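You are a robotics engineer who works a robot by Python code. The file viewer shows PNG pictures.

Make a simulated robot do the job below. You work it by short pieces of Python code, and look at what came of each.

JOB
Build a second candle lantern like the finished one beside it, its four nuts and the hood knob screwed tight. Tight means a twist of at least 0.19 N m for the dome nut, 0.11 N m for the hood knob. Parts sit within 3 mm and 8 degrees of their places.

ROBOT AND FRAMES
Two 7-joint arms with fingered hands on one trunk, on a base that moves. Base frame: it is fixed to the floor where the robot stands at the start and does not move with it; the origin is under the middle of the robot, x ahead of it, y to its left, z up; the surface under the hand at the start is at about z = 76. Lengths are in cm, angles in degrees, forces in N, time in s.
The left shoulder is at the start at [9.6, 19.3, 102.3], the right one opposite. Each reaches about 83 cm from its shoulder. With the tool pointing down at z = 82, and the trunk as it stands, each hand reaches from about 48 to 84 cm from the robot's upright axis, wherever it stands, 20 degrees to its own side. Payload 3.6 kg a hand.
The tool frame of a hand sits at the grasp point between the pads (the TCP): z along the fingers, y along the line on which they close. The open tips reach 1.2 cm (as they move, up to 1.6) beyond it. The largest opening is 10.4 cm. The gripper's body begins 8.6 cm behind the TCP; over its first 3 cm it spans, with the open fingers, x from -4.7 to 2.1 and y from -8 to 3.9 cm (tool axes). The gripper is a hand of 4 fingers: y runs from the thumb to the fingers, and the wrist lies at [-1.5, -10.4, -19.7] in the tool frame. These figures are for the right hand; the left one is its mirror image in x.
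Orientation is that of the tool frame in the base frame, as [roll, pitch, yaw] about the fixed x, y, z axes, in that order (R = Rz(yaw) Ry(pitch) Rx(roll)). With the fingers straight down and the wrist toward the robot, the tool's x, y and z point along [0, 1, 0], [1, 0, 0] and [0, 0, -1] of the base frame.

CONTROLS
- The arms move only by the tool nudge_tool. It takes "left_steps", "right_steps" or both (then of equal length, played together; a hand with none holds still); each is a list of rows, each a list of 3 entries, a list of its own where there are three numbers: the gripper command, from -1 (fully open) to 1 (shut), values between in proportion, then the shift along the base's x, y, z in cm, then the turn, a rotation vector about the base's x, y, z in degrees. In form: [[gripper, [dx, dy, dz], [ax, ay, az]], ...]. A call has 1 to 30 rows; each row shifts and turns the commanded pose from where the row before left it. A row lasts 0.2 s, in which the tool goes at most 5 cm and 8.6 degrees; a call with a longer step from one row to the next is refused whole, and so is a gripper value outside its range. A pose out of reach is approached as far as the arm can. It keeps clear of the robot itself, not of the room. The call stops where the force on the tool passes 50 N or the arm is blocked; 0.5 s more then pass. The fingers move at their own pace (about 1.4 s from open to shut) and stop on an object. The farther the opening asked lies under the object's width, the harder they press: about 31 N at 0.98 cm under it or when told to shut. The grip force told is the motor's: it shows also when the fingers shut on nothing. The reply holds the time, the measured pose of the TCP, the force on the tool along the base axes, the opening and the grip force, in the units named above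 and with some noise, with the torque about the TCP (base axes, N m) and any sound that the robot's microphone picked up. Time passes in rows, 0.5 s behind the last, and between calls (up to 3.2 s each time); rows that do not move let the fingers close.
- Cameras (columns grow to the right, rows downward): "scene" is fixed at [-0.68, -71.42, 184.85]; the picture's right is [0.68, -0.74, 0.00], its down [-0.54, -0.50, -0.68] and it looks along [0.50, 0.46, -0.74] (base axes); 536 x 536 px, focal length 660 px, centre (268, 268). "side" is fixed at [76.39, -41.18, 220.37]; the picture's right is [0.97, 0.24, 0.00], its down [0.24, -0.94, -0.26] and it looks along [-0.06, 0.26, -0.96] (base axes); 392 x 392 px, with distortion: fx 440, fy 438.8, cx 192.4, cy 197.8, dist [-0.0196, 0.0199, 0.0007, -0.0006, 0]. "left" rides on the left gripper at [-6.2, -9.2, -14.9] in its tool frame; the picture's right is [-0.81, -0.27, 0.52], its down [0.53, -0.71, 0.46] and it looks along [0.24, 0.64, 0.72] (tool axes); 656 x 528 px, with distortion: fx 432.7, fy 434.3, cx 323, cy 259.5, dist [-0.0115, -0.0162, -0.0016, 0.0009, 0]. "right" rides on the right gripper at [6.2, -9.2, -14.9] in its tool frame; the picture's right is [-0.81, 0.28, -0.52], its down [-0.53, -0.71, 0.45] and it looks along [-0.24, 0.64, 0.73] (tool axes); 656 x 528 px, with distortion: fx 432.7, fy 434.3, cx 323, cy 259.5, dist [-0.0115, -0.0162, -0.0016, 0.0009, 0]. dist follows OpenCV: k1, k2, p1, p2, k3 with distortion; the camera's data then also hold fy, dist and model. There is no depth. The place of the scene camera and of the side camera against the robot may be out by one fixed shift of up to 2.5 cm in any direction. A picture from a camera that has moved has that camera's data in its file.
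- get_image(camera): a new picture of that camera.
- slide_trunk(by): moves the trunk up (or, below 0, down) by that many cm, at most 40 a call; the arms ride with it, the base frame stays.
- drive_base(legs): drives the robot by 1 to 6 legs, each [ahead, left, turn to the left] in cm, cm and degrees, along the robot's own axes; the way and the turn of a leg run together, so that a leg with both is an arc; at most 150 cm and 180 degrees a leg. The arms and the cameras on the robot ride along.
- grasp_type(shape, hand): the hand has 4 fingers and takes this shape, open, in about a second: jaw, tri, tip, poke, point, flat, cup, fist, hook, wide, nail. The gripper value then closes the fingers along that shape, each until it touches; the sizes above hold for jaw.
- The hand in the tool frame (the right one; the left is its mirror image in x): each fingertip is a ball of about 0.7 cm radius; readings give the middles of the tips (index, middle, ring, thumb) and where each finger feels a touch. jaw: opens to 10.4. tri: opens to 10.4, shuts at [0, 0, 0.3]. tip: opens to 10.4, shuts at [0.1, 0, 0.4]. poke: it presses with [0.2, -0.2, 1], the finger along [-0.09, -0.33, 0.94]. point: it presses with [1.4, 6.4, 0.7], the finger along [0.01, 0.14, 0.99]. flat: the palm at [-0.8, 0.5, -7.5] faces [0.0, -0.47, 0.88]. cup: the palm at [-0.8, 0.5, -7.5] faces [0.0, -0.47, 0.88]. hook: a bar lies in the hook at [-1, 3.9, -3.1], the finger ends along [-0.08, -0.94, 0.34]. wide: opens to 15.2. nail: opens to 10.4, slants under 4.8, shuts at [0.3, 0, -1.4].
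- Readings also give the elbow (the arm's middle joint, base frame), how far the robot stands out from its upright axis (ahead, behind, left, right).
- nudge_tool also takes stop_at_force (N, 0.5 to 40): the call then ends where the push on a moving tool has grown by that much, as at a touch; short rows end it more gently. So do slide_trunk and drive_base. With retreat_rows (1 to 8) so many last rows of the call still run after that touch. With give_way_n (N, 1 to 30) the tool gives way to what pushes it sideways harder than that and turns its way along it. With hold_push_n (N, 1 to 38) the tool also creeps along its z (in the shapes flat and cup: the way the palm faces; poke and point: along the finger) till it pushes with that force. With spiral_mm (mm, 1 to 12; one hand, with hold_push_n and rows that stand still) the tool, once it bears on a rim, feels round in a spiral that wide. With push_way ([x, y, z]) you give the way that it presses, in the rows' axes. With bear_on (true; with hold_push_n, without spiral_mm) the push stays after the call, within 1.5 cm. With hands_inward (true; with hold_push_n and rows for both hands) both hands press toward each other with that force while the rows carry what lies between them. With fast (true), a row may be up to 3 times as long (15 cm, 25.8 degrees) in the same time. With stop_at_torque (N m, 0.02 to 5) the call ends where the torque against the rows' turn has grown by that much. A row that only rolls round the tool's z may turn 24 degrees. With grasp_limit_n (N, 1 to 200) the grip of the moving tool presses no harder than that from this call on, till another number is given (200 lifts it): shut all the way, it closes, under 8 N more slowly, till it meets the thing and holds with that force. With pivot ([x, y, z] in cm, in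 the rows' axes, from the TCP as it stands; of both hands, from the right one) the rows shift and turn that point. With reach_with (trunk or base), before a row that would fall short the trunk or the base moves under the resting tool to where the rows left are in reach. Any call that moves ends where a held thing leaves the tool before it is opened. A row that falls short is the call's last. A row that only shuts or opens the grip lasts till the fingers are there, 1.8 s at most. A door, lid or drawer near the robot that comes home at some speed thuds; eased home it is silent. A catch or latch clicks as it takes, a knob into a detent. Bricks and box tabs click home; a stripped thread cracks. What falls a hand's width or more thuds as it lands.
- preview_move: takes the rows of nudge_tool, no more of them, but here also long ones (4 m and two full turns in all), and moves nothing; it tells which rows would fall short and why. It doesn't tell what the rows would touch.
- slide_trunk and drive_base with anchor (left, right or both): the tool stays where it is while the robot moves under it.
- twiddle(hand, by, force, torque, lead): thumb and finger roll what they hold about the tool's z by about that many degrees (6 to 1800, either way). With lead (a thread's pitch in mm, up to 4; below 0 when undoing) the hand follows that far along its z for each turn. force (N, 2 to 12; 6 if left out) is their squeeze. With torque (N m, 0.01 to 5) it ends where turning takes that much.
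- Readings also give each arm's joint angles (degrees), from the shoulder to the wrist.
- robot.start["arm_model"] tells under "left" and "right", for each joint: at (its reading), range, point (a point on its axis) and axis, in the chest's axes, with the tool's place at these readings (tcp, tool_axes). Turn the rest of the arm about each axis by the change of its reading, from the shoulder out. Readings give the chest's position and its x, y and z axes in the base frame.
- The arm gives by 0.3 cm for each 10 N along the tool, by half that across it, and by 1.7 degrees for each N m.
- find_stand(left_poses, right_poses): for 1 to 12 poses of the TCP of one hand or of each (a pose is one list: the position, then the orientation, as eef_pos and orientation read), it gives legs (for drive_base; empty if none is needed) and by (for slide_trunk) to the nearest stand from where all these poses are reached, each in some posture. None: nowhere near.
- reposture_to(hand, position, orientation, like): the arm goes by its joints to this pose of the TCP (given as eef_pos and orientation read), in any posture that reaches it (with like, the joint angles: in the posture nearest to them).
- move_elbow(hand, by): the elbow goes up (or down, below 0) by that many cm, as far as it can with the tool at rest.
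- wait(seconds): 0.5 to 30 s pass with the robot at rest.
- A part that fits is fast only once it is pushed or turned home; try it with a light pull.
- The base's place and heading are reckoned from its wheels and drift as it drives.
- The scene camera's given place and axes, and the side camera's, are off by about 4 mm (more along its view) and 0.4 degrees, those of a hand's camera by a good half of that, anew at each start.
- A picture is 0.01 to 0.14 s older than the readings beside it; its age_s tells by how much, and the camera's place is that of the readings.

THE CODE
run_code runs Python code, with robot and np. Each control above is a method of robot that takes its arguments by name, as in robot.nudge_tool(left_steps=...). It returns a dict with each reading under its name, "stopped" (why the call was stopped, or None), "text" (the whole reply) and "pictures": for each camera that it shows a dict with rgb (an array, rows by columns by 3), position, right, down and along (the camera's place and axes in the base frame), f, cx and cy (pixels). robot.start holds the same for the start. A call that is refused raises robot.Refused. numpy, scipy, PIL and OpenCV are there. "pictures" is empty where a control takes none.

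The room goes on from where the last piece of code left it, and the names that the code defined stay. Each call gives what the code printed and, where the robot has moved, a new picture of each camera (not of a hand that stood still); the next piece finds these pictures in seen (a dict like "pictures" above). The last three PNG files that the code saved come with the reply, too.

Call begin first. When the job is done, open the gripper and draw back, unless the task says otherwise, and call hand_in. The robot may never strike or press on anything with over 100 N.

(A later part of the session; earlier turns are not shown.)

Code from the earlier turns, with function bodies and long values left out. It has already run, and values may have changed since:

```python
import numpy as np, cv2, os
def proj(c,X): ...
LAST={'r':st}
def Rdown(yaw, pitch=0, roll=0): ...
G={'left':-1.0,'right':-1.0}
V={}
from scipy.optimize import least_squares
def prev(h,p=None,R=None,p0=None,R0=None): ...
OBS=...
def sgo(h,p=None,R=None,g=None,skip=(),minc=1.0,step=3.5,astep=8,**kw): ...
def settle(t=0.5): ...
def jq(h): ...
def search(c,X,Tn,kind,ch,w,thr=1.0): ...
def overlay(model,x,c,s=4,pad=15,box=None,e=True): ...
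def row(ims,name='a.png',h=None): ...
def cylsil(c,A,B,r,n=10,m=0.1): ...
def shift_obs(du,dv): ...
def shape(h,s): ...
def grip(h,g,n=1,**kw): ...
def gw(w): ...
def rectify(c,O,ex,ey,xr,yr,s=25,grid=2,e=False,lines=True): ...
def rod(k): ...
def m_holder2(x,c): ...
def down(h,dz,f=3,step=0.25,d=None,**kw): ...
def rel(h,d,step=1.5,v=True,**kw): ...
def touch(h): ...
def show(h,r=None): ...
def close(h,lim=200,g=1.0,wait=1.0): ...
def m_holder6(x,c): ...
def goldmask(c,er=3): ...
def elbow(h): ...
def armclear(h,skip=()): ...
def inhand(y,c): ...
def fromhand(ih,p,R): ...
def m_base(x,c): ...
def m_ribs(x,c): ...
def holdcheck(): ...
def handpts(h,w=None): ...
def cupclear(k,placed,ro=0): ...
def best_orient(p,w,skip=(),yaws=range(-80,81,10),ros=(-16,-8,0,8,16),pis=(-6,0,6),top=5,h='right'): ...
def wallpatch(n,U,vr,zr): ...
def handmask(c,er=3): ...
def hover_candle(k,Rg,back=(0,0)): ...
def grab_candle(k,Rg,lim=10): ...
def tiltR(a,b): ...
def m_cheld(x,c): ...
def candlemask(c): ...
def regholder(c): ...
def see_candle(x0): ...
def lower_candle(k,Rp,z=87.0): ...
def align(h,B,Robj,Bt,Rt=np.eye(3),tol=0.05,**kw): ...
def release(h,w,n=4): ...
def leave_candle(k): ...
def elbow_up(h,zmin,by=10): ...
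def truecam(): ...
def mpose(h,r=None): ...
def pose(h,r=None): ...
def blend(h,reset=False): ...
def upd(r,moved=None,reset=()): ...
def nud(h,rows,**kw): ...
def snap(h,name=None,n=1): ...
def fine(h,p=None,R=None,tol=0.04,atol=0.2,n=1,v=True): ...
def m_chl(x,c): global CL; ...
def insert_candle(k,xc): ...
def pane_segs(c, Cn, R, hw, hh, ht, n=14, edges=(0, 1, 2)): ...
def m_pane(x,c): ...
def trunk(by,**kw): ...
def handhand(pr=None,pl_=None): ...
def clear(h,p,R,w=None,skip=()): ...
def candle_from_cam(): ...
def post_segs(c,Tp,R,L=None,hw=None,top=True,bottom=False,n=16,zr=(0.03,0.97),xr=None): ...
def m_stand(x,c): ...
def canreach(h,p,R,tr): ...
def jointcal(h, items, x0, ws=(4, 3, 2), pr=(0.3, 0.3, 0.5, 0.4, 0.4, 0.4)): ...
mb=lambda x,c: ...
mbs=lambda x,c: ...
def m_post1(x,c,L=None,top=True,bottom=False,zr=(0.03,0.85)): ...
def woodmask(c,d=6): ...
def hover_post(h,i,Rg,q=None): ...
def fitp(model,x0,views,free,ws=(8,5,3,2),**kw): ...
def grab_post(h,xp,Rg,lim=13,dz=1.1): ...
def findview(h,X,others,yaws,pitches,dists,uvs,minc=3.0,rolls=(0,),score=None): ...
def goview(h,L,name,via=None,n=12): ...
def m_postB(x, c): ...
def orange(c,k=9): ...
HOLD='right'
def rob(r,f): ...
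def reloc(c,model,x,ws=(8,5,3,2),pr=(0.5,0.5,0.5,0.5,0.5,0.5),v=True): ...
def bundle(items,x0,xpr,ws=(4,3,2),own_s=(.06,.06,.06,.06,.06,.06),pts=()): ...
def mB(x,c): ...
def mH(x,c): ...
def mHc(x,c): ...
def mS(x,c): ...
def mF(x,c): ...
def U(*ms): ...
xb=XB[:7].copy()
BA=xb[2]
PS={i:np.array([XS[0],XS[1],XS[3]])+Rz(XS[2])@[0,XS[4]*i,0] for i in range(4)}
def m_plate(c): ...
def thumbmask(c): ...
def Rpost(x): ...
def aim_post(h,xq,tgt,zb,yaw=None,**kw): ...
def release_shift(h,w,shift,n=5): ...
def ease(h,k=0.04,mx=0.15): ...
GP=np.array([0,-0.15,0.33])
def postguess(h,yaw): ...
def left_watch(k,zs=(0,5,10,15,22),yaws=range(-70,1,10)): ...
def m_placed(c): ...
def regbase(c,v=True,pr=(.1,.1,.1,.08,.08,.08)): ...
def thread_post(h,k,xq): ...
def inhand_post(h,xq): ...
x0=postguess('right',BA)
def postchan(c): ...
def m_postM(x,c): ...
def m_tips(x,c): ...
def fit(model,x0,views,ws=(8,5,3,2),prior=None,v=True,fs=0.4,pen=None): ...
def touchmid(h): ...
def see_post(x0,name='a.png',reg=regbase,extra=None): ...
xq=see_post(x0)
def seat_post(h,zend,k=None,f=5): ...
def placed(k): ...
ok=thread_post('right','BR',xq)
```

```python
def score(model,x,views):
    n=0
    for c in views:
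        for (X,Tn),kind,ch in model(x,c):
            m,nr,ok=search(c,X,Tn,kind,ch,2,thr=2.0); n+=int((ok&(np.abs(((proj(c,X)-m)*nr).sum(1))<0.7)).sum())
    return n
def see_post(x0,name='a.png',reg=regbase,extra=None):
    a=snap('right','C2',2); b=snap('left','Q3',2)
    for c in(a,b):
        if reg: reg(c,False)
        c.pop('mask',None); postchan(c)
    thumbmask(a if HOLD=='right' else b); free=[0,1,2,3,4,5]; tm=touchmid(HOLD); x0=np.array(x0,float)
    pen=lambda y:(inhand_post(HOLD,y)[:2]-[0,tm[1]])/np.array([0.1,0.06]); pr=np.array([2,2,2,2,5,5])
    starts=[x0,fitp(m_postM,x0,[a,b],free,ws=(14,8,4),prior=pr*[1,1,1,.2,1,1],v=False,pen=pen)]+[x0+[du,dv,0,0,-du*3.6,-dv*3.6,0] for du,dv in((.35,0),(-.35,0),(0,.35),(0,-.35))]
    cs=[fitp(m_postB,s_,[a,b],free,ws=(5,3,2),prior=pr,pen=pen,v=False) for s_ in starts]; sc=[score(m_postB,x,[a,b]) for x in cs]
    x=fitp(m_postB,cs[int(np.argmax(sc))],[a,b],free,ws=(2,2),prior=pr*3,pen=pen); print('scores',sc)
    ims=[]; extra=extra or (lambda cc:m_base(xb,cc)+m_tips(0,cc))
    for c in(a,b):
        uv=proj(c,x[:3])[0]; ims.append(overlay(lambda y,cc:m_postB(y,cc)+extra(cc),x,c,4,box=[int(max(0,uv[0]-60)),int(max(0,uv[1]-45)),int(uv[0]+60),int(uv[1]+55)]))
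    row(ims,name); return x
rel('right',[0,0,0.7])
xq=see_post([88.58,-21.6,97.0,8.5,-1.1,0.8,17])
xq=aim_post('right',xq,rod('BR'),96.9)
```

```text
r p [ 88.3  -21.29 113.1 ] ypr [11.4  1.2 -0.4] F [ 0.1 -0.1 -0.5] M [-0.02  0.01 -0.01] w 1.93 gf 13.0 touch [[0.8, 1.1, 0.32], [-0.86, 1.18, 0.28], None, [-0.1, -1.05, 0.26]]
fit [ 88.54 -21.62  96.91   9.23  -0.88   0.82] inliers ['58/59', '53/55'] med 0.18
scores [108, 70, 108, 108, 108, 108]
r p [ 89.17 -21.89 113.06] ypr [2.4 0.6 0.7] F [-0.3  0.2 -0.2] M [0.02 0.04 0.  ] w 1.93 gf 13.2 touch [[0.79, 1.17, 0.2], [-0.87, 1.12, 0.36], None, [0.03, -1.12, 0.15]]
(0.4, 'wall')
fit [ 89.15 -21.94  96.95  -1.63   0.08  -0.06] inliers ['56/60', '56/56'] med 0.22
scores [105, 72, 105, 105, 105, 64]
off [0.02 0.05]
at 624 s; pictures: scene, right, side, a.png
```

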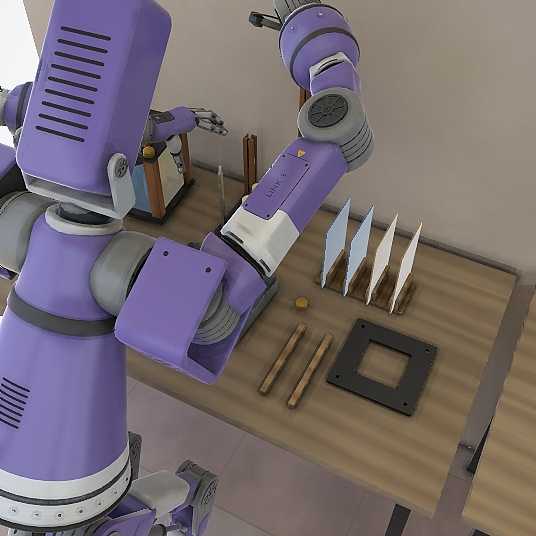

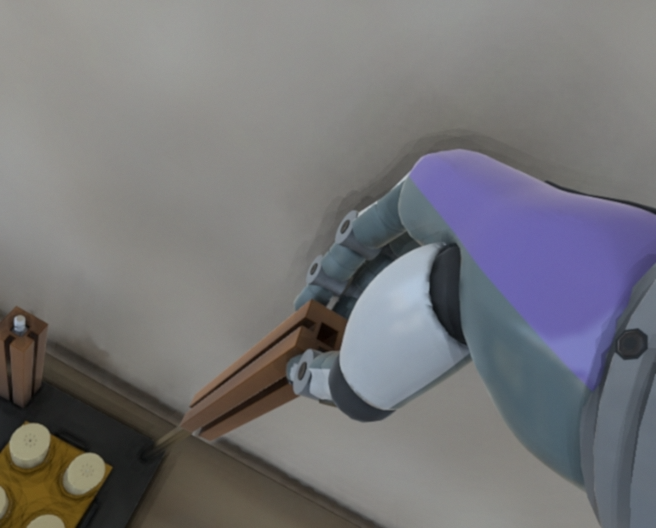

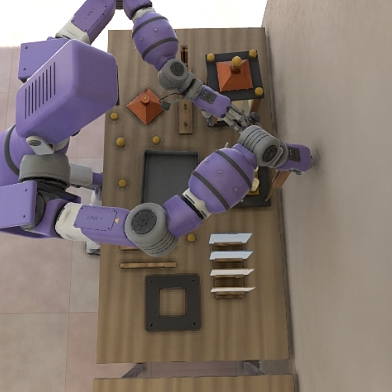

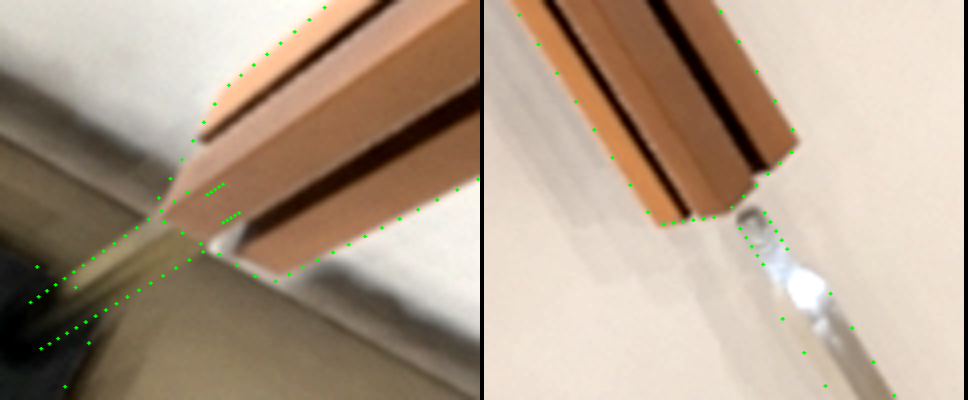

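```python
def push_post(h,k,xq):
    zend=pose(h)[0][2]-(xq[2]-77.5)
    r=down(h,4.0,3,0.15)
    if r['stopped']: print('stopped at foot z',pose(h)[0][2]-zend+77.5); return False
    ok=seat_post(h,zend,k); print('foot z',pose(h)[0][2]-zend+77.5); return ok
ok=push_post('right','BR',xq); print(ok)
if ok:
    release_shift('right',2.9,[-0.1,0,0])
    r=down('right',5.5,3,0.4,d=[0,0,1]); rel('right',[-2,-1,4]); placed('BR')
```

```text
>> stopped in row 7 (right hand): the force on the tool changed by as much as was asked; 
r p [ 89.08 -21.95 112.43] ypr [2.5 0.8 0.8] F [ 0.3 -0.2  0.6] M [-0.02  0.04 -0.01] w 1.87 gf 13.3 touch [[0.77, 1.04, 0.4], [-0.92, 1.08, 0.43], None, [0.18, -1.09, 0.12]]
stopped at foot z 96.31991781719611
False
at 626 s; pictures: scene, right, side
```

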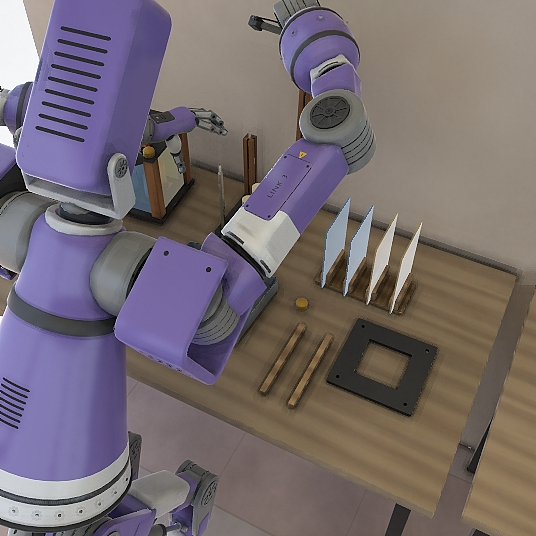

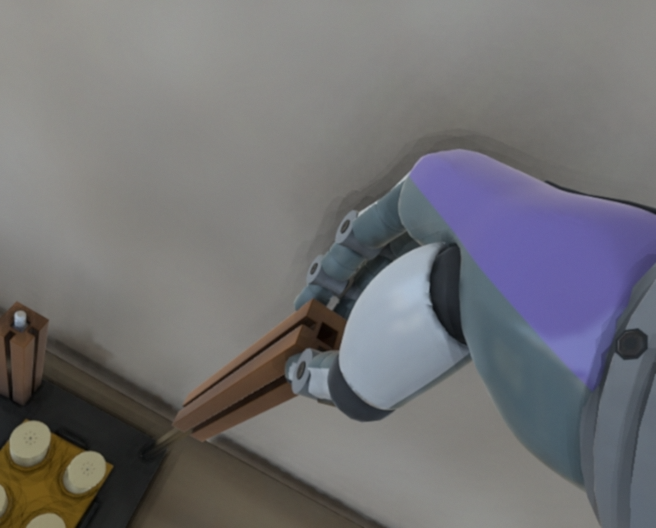

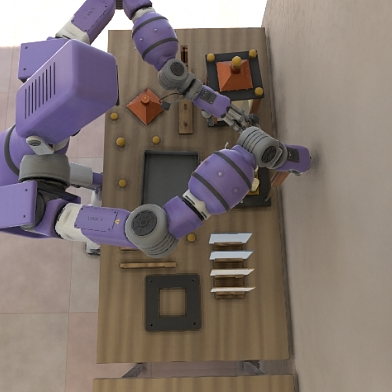

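```python
xq=see_post(np.r_[xq[:2],96.3,xq[3:]]); print(xq[:2]-rod('BR'),inhand_post('right',xq)); os.replace('a.png','b.png')
rel('right',[0,0,0.5])
for i in range(3):
    xq=see_post(np.r_[xq[:2],96.8,xq[3:]]); print(xq[:2]-rod('BR'),inhand_post('right',xq),LAST['r']['right_fingertips']); settle(1)
```

```text
fit [ 88.97 -21.57  96.29  -2.6    0.45  -1.58] inliers ['55/58', '55/58'] med 0.2
scores [106, 61, 104, 72, 106, 58]
[-0.16  0.42] [-0.05  0.    0.24]
r p [ 89.09 -21.94 112.9 ] ypr [2.5 0.8 0.8] F [ 0.5  0.1 -0.5] M [ 0.01  0.01 -0.02] w 1.88 gf 13.2 touch [[0.75, 1.15, 0.29], [-0.92, 1.11, 0.34], None, [0.21, -1.07, 0.24]]
fit [ 88.9  -21.53  96.75  -2.75   0.63  -1.6 ] inliers ['56/58', '51/56'] med 0.17
scores [104, 104, 103, 104, 104, 69]
[-0.23  0.45] [-0.04 -0.03  0.25] [[0.74, 1.59, 0.26], [-0.92, 1.58, 0.34], [-2.52, -0.38, -6.57], [0.04, -1.34, 0.19]]
fit [ 89.06 -21.78  96.77  -1.91   0.1   -0.79] inliers ['58/61', '52/56'] med 0.18
scores [105, 50, 105, 105, 105, 105]
[-0.07  0.2 ] [-0.07 -0.02  0.23] [[0.74, 1.59, 0.26], [-0.9, 1.61, 0.27], [-2.52, -0.38, -6.57], [0.04, -1.34, 0.19]]
fit [ 89.08 -21.8   96.76  -2.06   0.07  -0.76] inliers ['58/59', '54/56'] med 0.18
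scores [106, 55, 105, 106, 106, 69]
[-0.05  0.18] [-0.08 -0.    0.24] [[0.74, 1.59, 0.26], [-0.9, 1.61, 0.27], [-2.52, -0.38, -6.57], [0.04, -1.34, 0.19]]
at 629 s; pictures: scene, right, side, b.png, a.png
```

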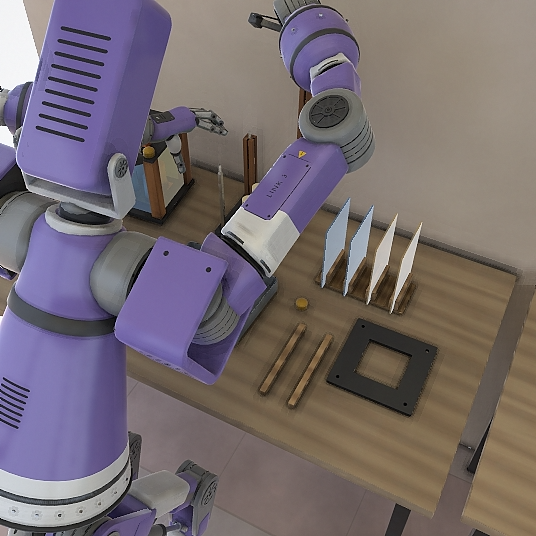

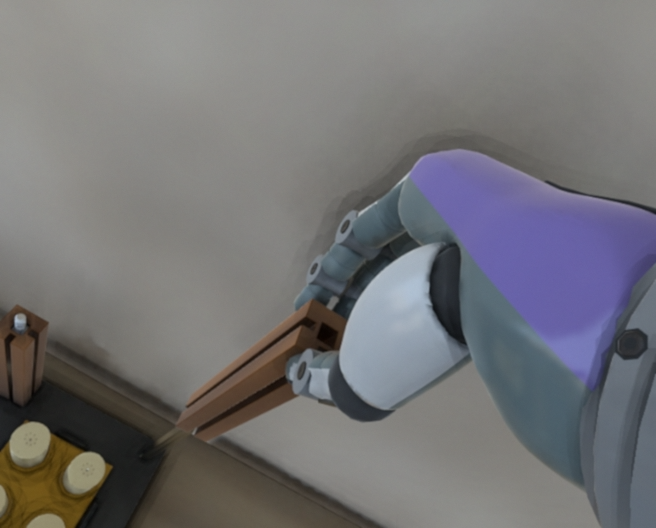

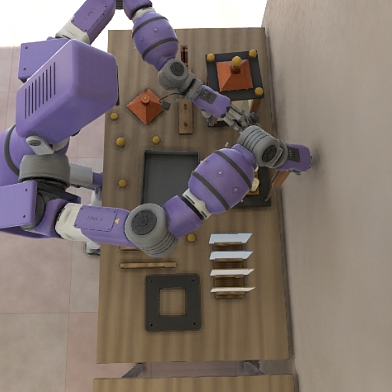

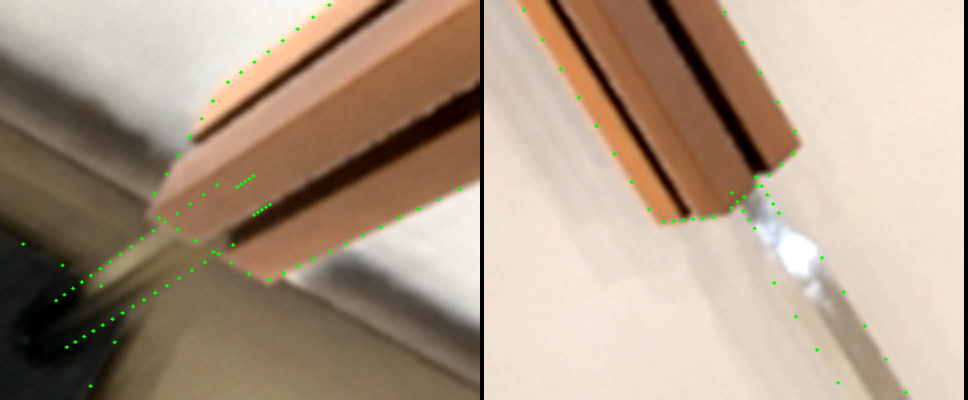

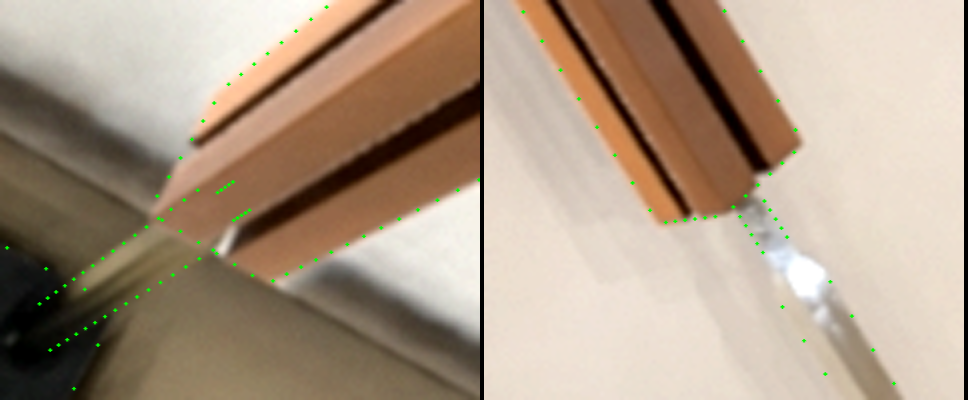

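```python
def engage(h,k,xq,tries=5):
    for t in range(tries):
        xq=see_post(xq); d=rod(k)-xq[:2]; print('off',-d)
        if np.linalg.norm(d)>0.35 or xq[2]<96.45:
            nud(h,[[G[h],[d[0],d[1],96.65-xq[2]],[0,0,0]]]); xq=np.r_[rod(k),96.65,xq[3:]]; continue
        z0=pose(h)[0][2]; dz=xq[2]-96.45
        rows=[[G[h],[d[0],d[1],-dz],[0,0,0]],[G[h],[0,0,0],[0,0,0]]]+[[G[h],[0,0,-0.15],[0,0,0]]]*8
        r=nud(h,rows,stop_at_force=2.5); zf=xq[2]-(z0-pose(h)[0][2]); print('foot',zf)
        xq=np.r_[rod(k),zf,xq[3:]]
        if zf<95.8: return xq
    return None
def push_post(h,k,xq):
    zend=pose(h)[0][2]-(xq[2]-77.5)
    r=down(h,xq[2]-93,3.5,0.15)
    if r['stopped']: print('stopped at foot z',pose(h)[0][2]-zend+77.5); return False
    ok=seat_post(h,zend,k); print('foot z',pose(h)[0][2]-zend+77.5); return ok
xe=engage('right','BR',xq)
ok=xe is not None and push_post('right','BR',xe); print(ok)
if ok:
    release_shift('right',2.9,[-0.1,0,0])
    r=down('right',5.5,3,0.4,d=[0,0,1]); rel('right',[-2,-1,4]); placed('BR')
```

```text
fit [ 89.07 -21.79  96.76  -1.95   0.1   -0.77] inliers ['58/61', '53/56'] med 0.17
scores [105, 105, 105, 105, 105, 69]
off [-0.06  0.19]
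foot 95.28488002913831
r p [ 89.17 -22.15 109.18] ypr [2.4 0.8 0.8] F [-0.7  0.7  0.7] M [ 0.03 -0.01  0.03] w 1.86 gf 12.5 touch [[0.83, 1.1, 0.35], [-0.89, 1.16, 0.29], None, [0.03, -1.16, 0.17]]
centre by [-0.03  0.16 -1.5 ]
r p [ 89.15 -22.   107.67] ypr [2.5 0.8 0.7] F [-0.5  0.   0. ] M [-0.    0.03 -0.02] w 1.86 gf 12.4 touch [[0.73, 1.06, 0.32], [-0.89, 1.07, 0.32], None, [-0.06, -1.09, 0.2]]
r p [ 89.17 -22.   102.66] ypr [2.5 0.8 0.7] F [-0.7  0.1  0.4] M [ 0.03 -0.02  0.02] w 1.87 gf 13.3 touch [[0.82, 1.07, 0.32], [-0.92, 1.14, 0.2], None, [-0.04, -1.06, 0.28]]
r p [ 89.2  -22.    97.68] ypr [2.5 0.8 0.7] F [-1.1  0.5 -1.1] M [0.   0.   0.01] w 1.8 gf 13.3 touch [[0.81, 1.11, 0.3], [-0.86, 1.08, 0.26], None, [0.07, -1.11, 0.18]]
r p [ 89.21 -21.98  94.44] ypr [2.5 0.8 0.7] F [-0.5 -0.1 -0.3] M [-0.03  0.01 -0.04] w 2.01 gf 12.9 touch [[0.87, 1.11, 0.3], [-0.99, 1.06, 0.31], None, [0.03, -1.02, 0.11]]
   >> stopped in row 11 (right hand): the force on the tool changed by as much as was asked; 
r p [ 89.23 -22.03  93.74] ypr [2.6 0.7 0.7] F [0.1 0.5 1.7] M [0.03 0.   0.  ] w 1.9 gf 13.3 touch [[0.86, 1.07, 0.34], [-0.9, 1.03, 0.27], None, [0.02, -1.09, 0.15]]
foot z 77.604640087415
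True
r p [ 89.22 -21.99  93.7 ] ypr [2.5 0.8 0.6] F [5.5 0.6 0.6] M [ 0.01 -0.02 -0.01] w 2.71 gf 0.0 touch [None, [-0.86, 5.67, -3.16], None, [-0.02, -1.39, -0.29]]
r p [ 89.21 -22.04  99.18] ypr [2.5 0.8 0.6] F [0.4 0.2 0.8] M [ 0.03  0.01 -0.02] w 2.8 gf 0.0 
r p [ 87.13 -23.01 103.16] ypr [2.5 0.8 0.6] F [-0.  -0.1  0.3] M [-0.01  0.03 -0.01] w 2.8 gf 0.1
at 659 s; pictures: scene, right, side, a.png
```

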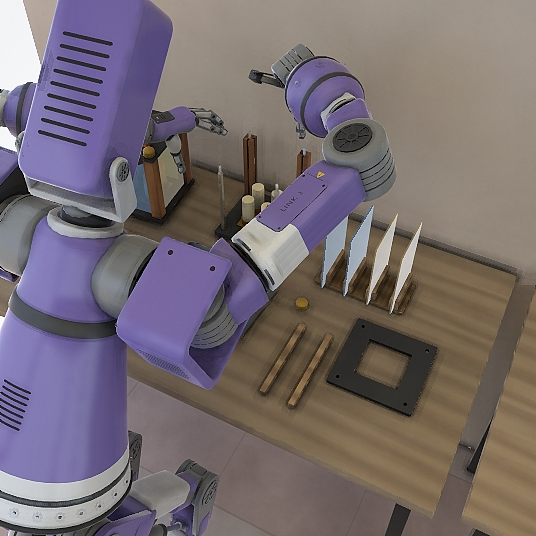

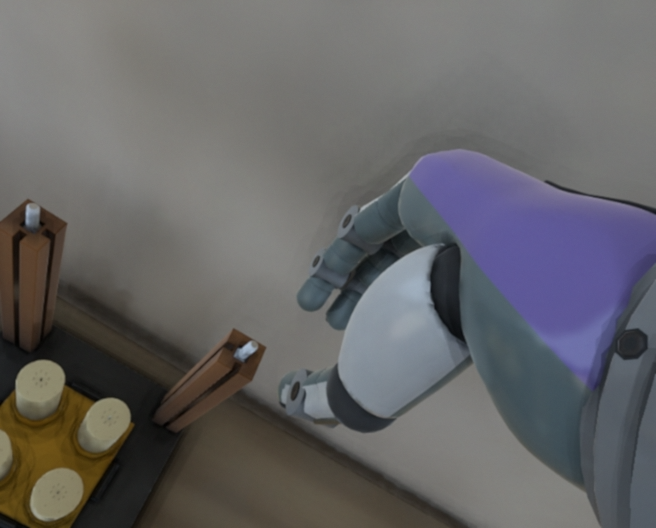

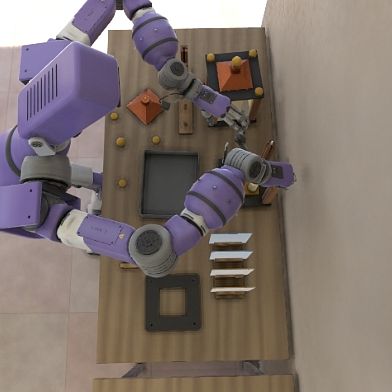

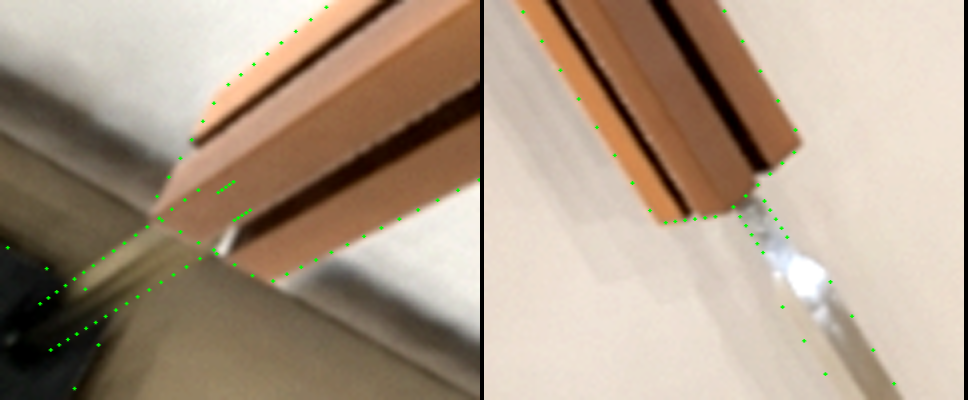

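```python
print(LAST['r']['chest position'],LAST['r']['trunk travel left (down, up)'])
OBS['wall']=(94.8,200,-200,200,0,300)
_hp0=handpts
def handpts(h,w=None):
    a=_hp0(h,w); w=LAST['r'][h+'_gripper_width'] if w is None else w
    if LAST['r'][h+'_shape'] in('tri','jaw'):
        t=np.clip((w-3)/7,0,1); k=(w/2+0.7+2.7)*(1-t)+(w/2+0.7+0.6)*t
        a=np.vstack([a,[(-0.9 if h=='right' else 0.9),k,-3.1,0.9]])
    return a
sgo('right',[70,-38,108],Rdown(30,10))
sgo('left',[66,8,108],Rdown(-50,15))
z=LAST['r']['chest position'][2]
if z<116.5: trunk(118-z)
shape('left','tri'); grip('left',gw(3.5))
HOLD='left'; Rg=Rdown(-90)
sgo('left',[62.8,18,104],Rg); print(jq('left'),elbow('left'))
PS[2][2]=94.0
xp=hover_post('left',2,Rg); print(jq('left'),armclear('left'),handhand())
print(clear('left',np.r_[xp[:2],92.9]-Rg@GP,Rg,None,('p2',)))
```

```text
[29.03, -7.27, 116.3] [-39.1, 14.5]
r p [ 70.   -37.94 107.97] ypr [30.   9.9  0.1] F [-0.2  0.8  0.8] M [0.   0.01 0.01] w 2.8 gf 0.0 
l p [ 65.94   8.   108.01] ypr [-50.1  15.1   0.1] F [ 0.3 -0.1  0.5] M [-0.03 -0.03  0.02] w 10.38 gf 0.1 
l p [ 62.79  17.98 104.03] ypr [-90.    0.1  -0. ] F [-0.  -0.5  0.6] M [-0.   -0.01 -0.02] w 3.57 gf 0.0 
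[-11.  106.4  42.9  95.5 139.  -80.8 -76.7] [ 35.94  33.93 122.84]
l p [ 62.78  19.5  101.33] ypr [-90.  -0.   0.] F [ 0.5 -0.1 -0.4] M [ 0.01 -0.    0.01] w 3.57 gf 0.0 
fit [62.81 19.57 -1.49] inliers ['49/52'] med 0.28
l p [62.81 19.48 96.68] ypr [-90.  -0.   0.] F [ 0.  -0.2 -0.1] M [0.02 0.04 0.01] w 3.57 gf 0.1 
fit [62.77 19.69 -1.83] inliers ['33/38'] med 0.2
[-18.1 104.5  39.1  95.5 136.2 -73.6 -84.2] (18.2, 'p3') 49.8
(1.2, 'p3')
at 670 s; pictures: scene, right, left, side, a.png
```

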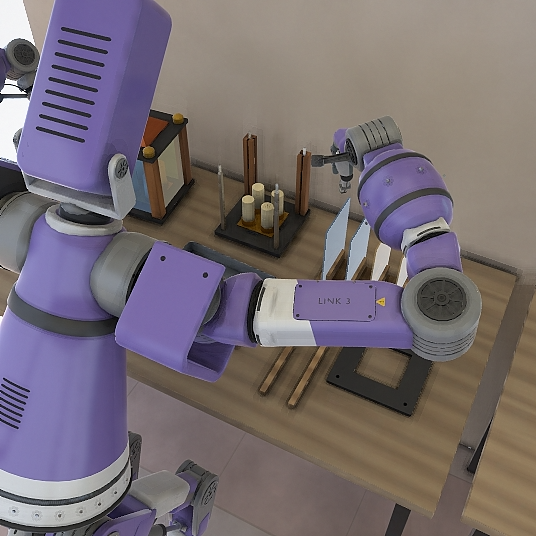

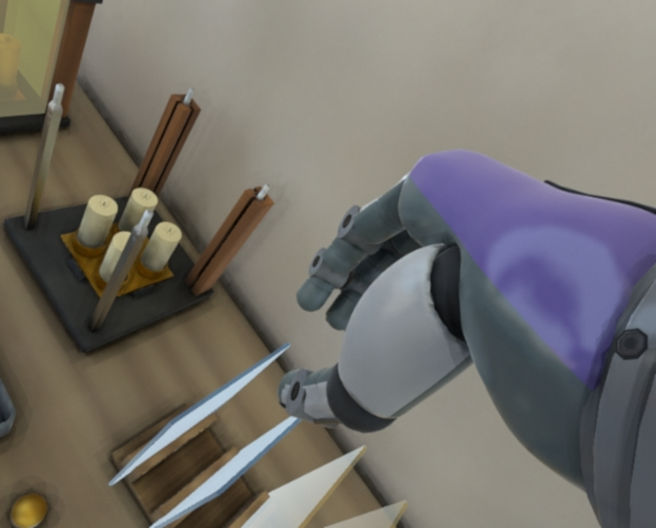

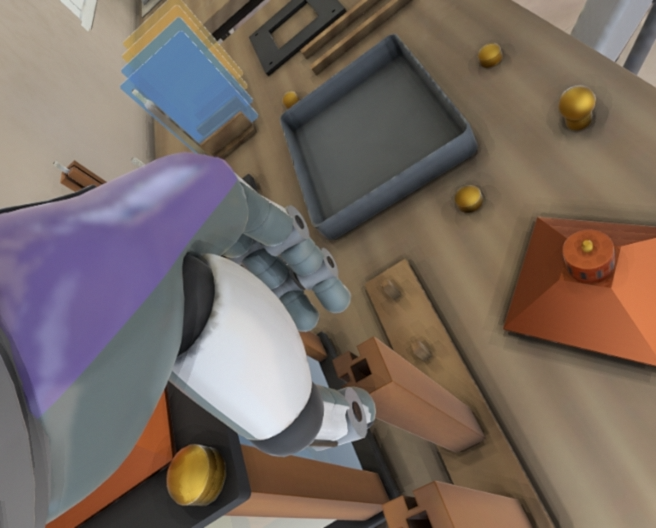

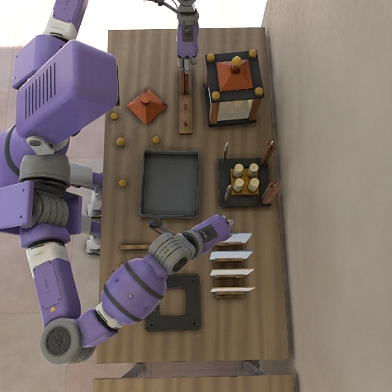

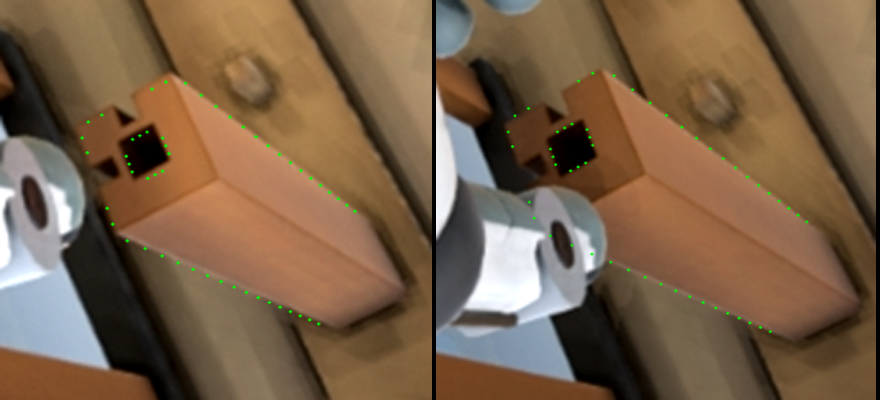

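```python
xp[1]=19.62
ok=grab_post('left',xp,Rg)
if ok:
    OBS.pop('p2')
    sgo('left',[62.8,16,116],Rdown(-85),step=2.5)
    oth=[(np.r_[rod('FR'),z],Rdown(0)) for z in(116,111,106,101,94)]
    L=findview('right',np.r_[rod('FR'),96],oth,range(20,91,10),(0,10,20,30),(38,42,46,50),[(190,230),(170,200),(210,180)],minc=4)
    goview('right',L,'C2',n=30)
    sgo('left',[68,-4,116],Rdown(-40),step=2.5,astep=6)
    sgo('left',np.r_[rod('FR'),114.5],Rdown(BA),step=2,astep=6); print(jq('left'),elbow('left'),handhand())
    xq=see_post(postguess('left',BA)); print(xq[:2]-rod('FR'),inhand_post('left',xq))
```

```text
l p [62.79 19.44 93.28] ypr [-90.  -0.   0.] F [0.4 0.3 0.3] M [-0.01  0.02  0.  ] w 3.57 gf 0.1 
l p [62.79 19.44 93.28] ypr [-90.  -0.   0.] F [ 0.  -0.3  0.4] M [-0.01 -0.01 -0.03] w 1.79 gf 13.4 touch [[-0.92, 1.07, 0.4], [0.94, 1.13, 0.39], None, [-0.06, -1.28, 0.31]]
l p [62.78 19.42 97.3 ] ypr [-90.   -0.1   0. ] F [ 0.4  0.3 -0.3] M [ 0.01 -0.   -0.01] w 1.82 gf 12.9 touch [[-0.85, 1.07, 0.41], [0.85, 1.12, 0.29], None, [-0.13, -1.31, 0.29]]
l p [ 62.85  15.98 116.  ] ypr [-85.   0.  -0.] F [-0.6 -0.4 -0.8] M [-0.04  0.03  0.  ] w 1.82 gf 12.9 touch [[-0.9, 1.1, 0.43], [0.88, 1.12, 0.39], None, [-0.1, -1.31, 0.33]]
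r p [ 61.83 -39.82  99.31] ypr [30. 30.  0.] F [ 0.1 -0.7 -0.4] M [0.05 0.01 0.01] w 2.8 gf 0.0 
(30, 30, 0, 38, (210, 180), 7.6, 8.4) [ 138.2  109.2 -117.7  141.6   68.2  -22.8   11.6] [ 20.85 -64.39 112.08]
l p [ 67.98  -4.   116.03] ypr [-40.  -0.   0.] F [ 1.2 -0.6 -1. ] M [-0.01  0.   -0.02] w 1.82 gf 13.0 touch [[-0.93, 1.14, 0.39], [0.97, 1.09, 0.26], None, [-0.09, -1.3, 0.35]]
Traceback (most recent call last):
  File "code101", line 11, in <module>
    sgo('left',np.r_[rod('FR'),114.5],Rdown(BA),step=2,astep=6); print(jq('left'),elbow('left'),handhand())
    ~~~^^^^^^^^^^^^^^^^^^^^^^^^^^^^^^^^^^^^^^^^^^^^^^^^^^^^^^^^
  File "code13", line 80, in sgo
    if not t.startswith('every row is in reach'): raise RuntimeError('reach: '+t[:700])
                                                  ^^^^^^^^^^^^^^^^^^^^^^^^^^^^^^^^^^^^^
RuntimeError: reach: left hand would fall short: row 2, 3 (row 2: joint 2 at its end (1 is at the shoulder); short by 4.0 cm and 8.0 degrees; another posture of the arm reaches the last pose; with reach_with the robot looks for a place from which the rows are in reach)
left fingertips at the last pose, as now bent (base frame): [[80.4, -1.5, 114.2], [79.9, 0.2, 114.3], [77.5, 1.2, 121.0], [76.9, -1.7, 114.2]]
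at 685 s; pictures: scene, right, left, side
```

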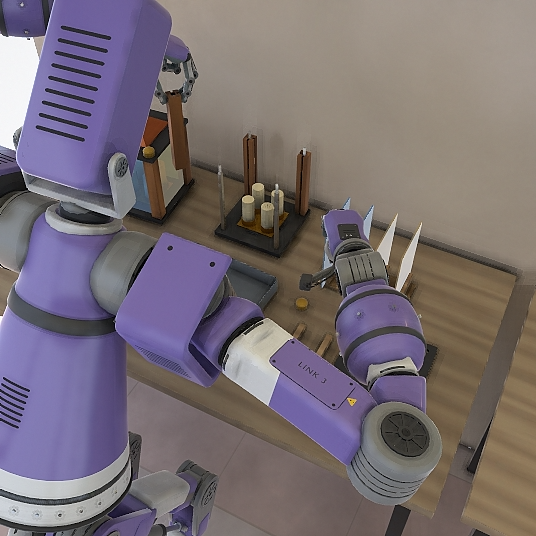

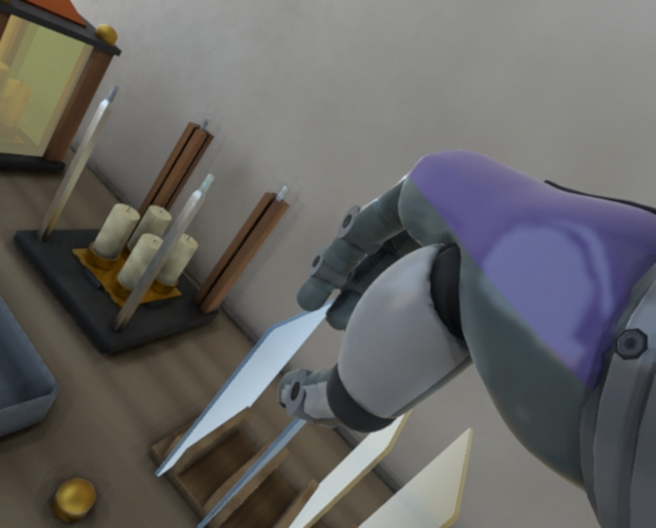

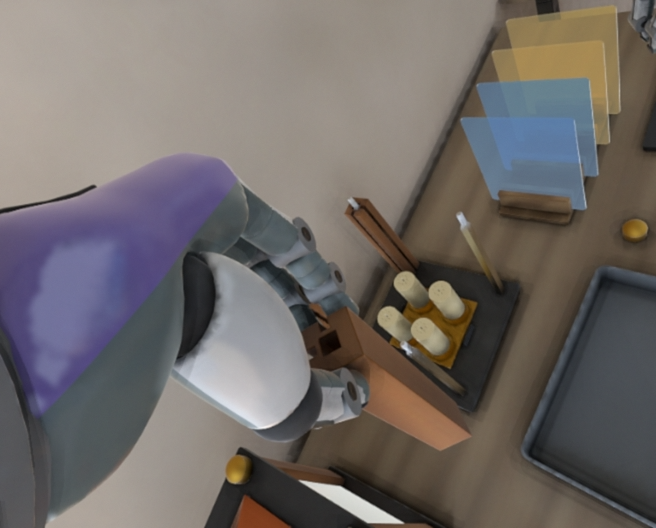

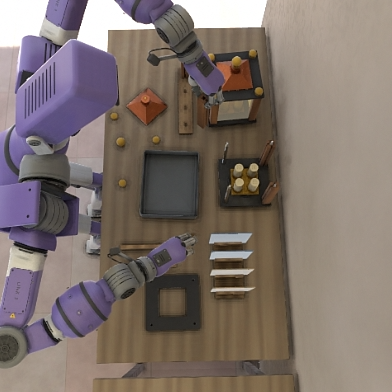

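```python
print(jq('left'),elbow('left'))
for i in range(2):
    r=upd(robot.move_elbow(hand='left',by=-12)); print(jq('left'),elbow('left'),armclear('left')); 
    t=prev('left',np.r_[rod('FR'),114.5],Rdown(BA)); print(t[:150])
    if t.startswith('every'): break
show('left')
```

```text
[  2.8 138.1  45.9 110.9 126.1 -46.7  10.7] [ 39.78  23.66 137.16]
[-36.5 128.6  97.  111.  100.  -74.3  24. ] [ 47.14  27.09 125.68] (27.6, 'finknob')
left hand would fall short: row 2, 3 (row 2: joint 2 at its end (1 is at the shoulder); short by 4.0 cm and 8.0 degrees; another posture of the arm re
   >> left hand out of reach, approached as far as the arm can: row 1
[-67.1 139.6 137.4 111.1  84.  -99.4  24.9] [ 52.62  23.3  115.99] (17.5, 'p3')
left hand would fall short: row 2, 3 (row 2: joint 2 at its end (1 is at the shoulder); short by 4.1 cm and 8.0 degrees; another posture of the arm re
l p [ 67.97  -3.98 116.06] ypr [-40.   0.   0.] F [ 0.   0.  -1.1] M [-0.01 -0.01 -0.02] w 1.83 gf 12.8 touch [[-0.78, 1.11, 0.41], [0.86, 1.12, 0.23], None, [0.02, -1.29, 0.29]]
at 689 s; pictures: scene, side
```

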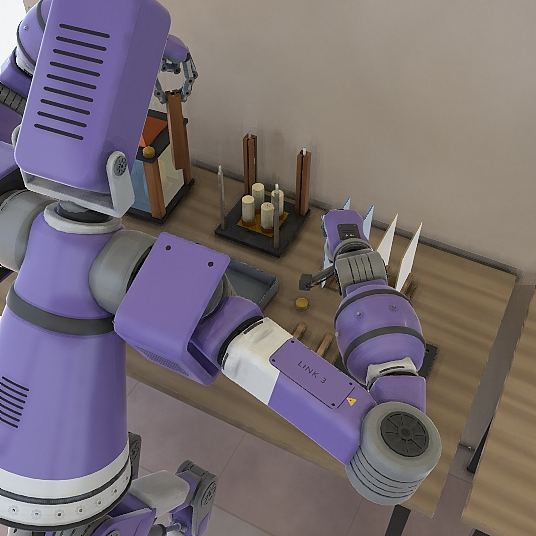

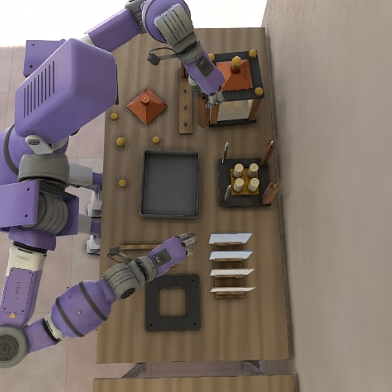

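```python
upd(robot.move_elbow(hand='left',by=8)); print(jq('left'),elbow('left'))
for p_,R_ in(([60,10,115],Rdown(-45,5)),([55,20,113],Rdown(-35,10)),([54,26,113],Rdown(-25,10))):
    t=prev('left',p_,R_)
    if not t.startswith('every'): print(t[:200]); break
    sgo('left',p_,R_,step=2,astep=5,v=False); print(jq('left'),elbow('left'))
```

```text
[-43.5 129.7 106.6 110.7  96.9 -79.7  24.7] [ 48.27  26.74 123.42]
[-39.7  96.4 105.2 122.  113.9 -76.7  -0.5] [ 33.08  35.38 119.09]
[-40.4  73.3 104.3 124.5 116.4 -75.9 -11.9] [ 21.12  35.1  114.86]
[-39.   68.2 104.2 119.6 112.4 -78.8 -12.5] [ 18.54  34.44 113.7 ]
at 695 s; pictures: scene, left, side
```

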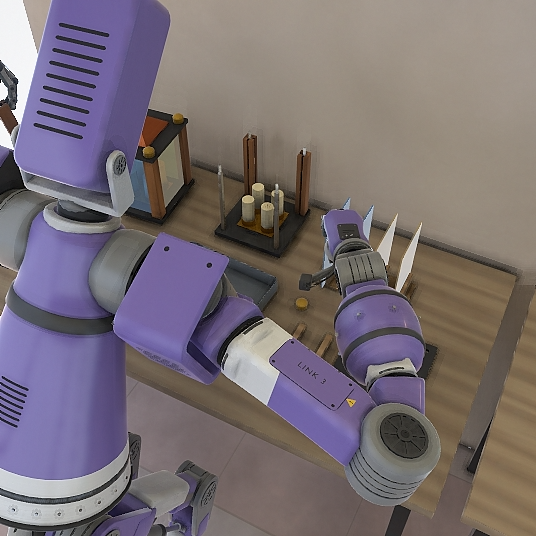

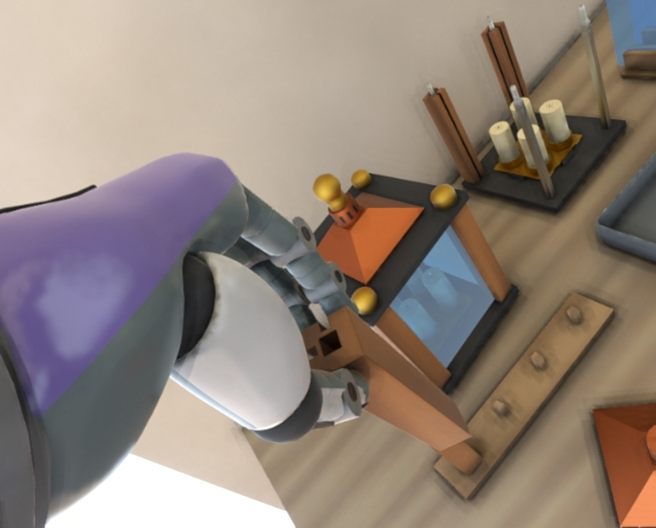

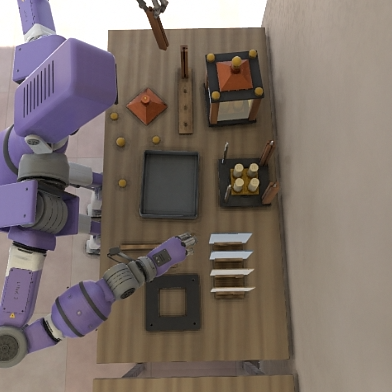

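```python
upd(robot.move_elbow(hand='left',by=-9)); print(jq('left'),elbow('left'))
for p_,R_ in(([57,20,113],Rdown(-35,15)),([62,12,114],Rdown(-35,15)),([66,2,115],Rdown(-30,10))):
    t=prev('left',p_,R_)
    if not t.startswith('every'): print(t[:200]); break
    sgo('left',p_,R_,step=2,astep=5,v=False); print(jq('left'),elbow('left'))
print(prev('left',np.r_[rod('FR'),114.5],Rdown(BA))[:200])
```

```text
[  26.7   63.9   60.2  119.8   98.3 -105.2   -5.3] [ 28.49  33.58 104.85]
[ 25.2  67.4  52.7 123.2 104.2 -91.3  -6.6] [ 28.43  33.83 106.63]
[ 26.   86.   35.7 126.8 103.7 -67.1   4.8] [ 29.53  35.76 116.12]
[ 13.7 121.4  36.3 126.1 104.8 -42.3  28.1] [ 34.    30.3  132.91]
left hand would fall short: row 2, 3 (row 2: joint 2 at its end (1 is at the shoulder); short by 1.9 cm and 2.0 degrees; another posture of the arm reaches the last pose; with reach_with the robot loo
at 701 s; pictures: scene, left, side
```

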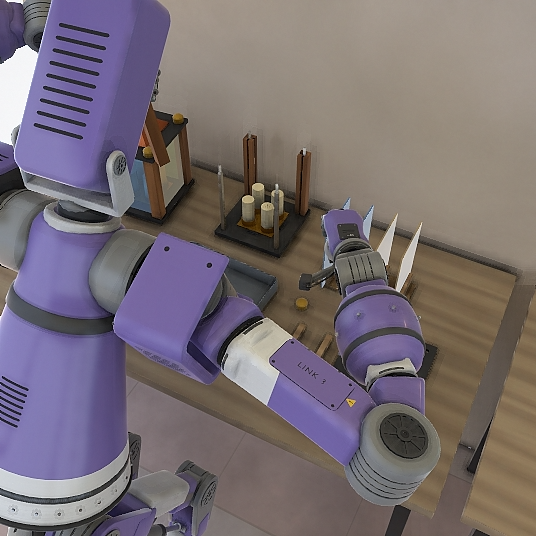

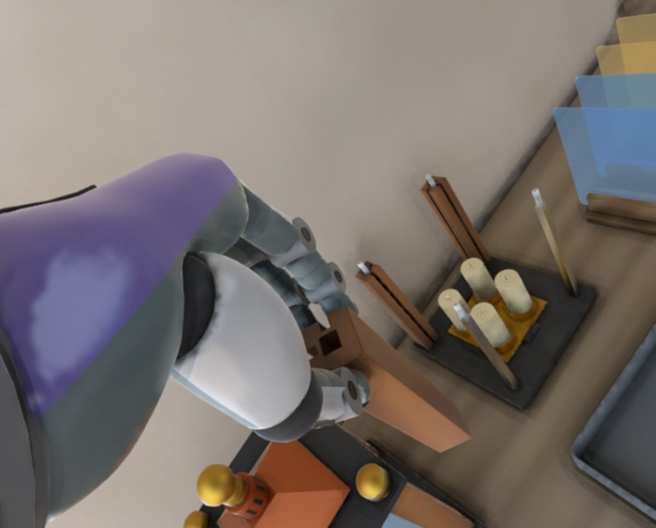

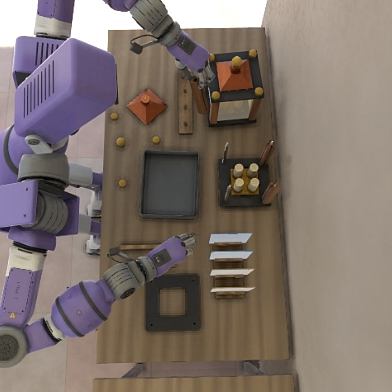

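```python
sgo('left',[62,12,114],Rdown(-35,15),step=2,astep=5,v=False); print(jq('left'),elbow('left'))
upd(robot.move_elbow(hand='left',by=-12)); print(jq('left'),elbow('left'),armclear('left'))
for p_,R_ in(([64,7,114.5],Rdown(-33,14)),([66,2,115],Rdown(-30,12))):
    t=prev('left',p_,R_)
    if not t.startswith('every'): print(t[:200]); break
    sgo('left',p_,R_,step=2,astep=5,v=False); print(jq('left'),elbow('left'))
    if elbow('left')[2]>110: upd(robot.move_elbow(hand='left',by=108-elbow('left')[2])); print('  ',jq('left'),elbow('left'),armclear('left'))
print(prev('left',np.r_[rod('FR'),114.5],Rdown(BA))[:200])
```

```text
[ 29.1  84.9  33.  127.1 103.1 -67.6   4.6] [ 29.85  35.72 115.45]
[  69.    49.4   16.6  127.1   85.8 -106.9    7.7] [ 42.45  28.42 103.21] (15.1, 'p3')
[ 78.7  53.5  -1.9 128.8  82.6 -98.7  18.1] [ 43.55  29.28 107.04]
[  92.9   48.5  -19.4  127.6   76.1 -100.1   29.2] [ 47.85  27.1  109.57]
every row is in reach
left fingertips at the last pose, as now bent (base frame): [[80.3, -1.4, 114.1], [79.9, 0.3, 114.3], [77.6, 1.3, 121.1], [76.9, -1.5, 114.3]]
at 707 s; pictures: scene, side
```

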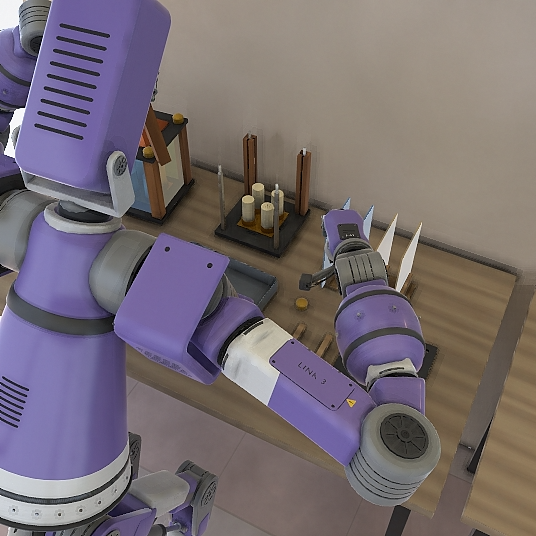

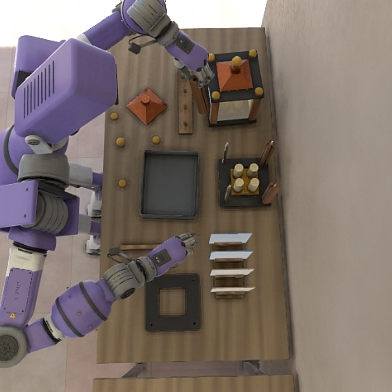

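```python
sgo('left',[70,-10,116],Rdown(-15,5),step=2,astep=6,v=False)
sgo('left',np.r_[rod('FR'),114.5],Rdown(BA),step=2,astep=6); elbow_up('left',118,10); print(jq('left'),elbow('left'),handhand())
xq=see_post(postguess('left',BA)); print(xq[:2]-rod('FR'),inhand_post('left',xq)); os.replace('a.png','b.png')
xq=aim_post('left',xq,rod('FR'),96.9)
```

```text
l p [ 75.51 -22.04 114.51] ypr [0.2 0.1 0.1] F [-0.1  0.8 -0.4] M [-0.03  0.02  0.02] w 1.81 gf 13.2 touch [[-0.92, 1.07, 0.36], [0.97, 1.22, 0.32], None, [-0.01, -1.31, 0.36]]
[134.1   7.5 -75.9  83.9  67.1 -98.1  71.8] [ 57.34   5.66 124.96] 19.9
fit [ 75.07 -21.66  98.09  -2.89   1.14  -1.89] inliers ['49/49', '59/61'] med 0.27
scores [95, 80, 92, 94, 94, 88]
[-0.46  0.38] [-0.14 -0.12  0.54]
l p [ 75.61 -21.85 113.33] ypr [ 3.4  1.2 -1.8] F [ 0.2 -0.8 -0.5] M [-0.02 -0.   -0.01] w 1.71 gf 13.2 touch [[-0.83, 1.06, 0.4], [0.92, 1.14, 0.41], None, [0.0, -1.36, 0.35]]
(14.2, 'wall')
fit [ 75.39 -22.11  96.86   1.59  -0.01   0.2 ] inliers ['53/53', '62/68'] med 0.26
scores [95, 95, 95, 95, 95, 95]
off [-0.13 -0.07]
at 711 s; pictures: scene, left, side, b.png, a.png
```

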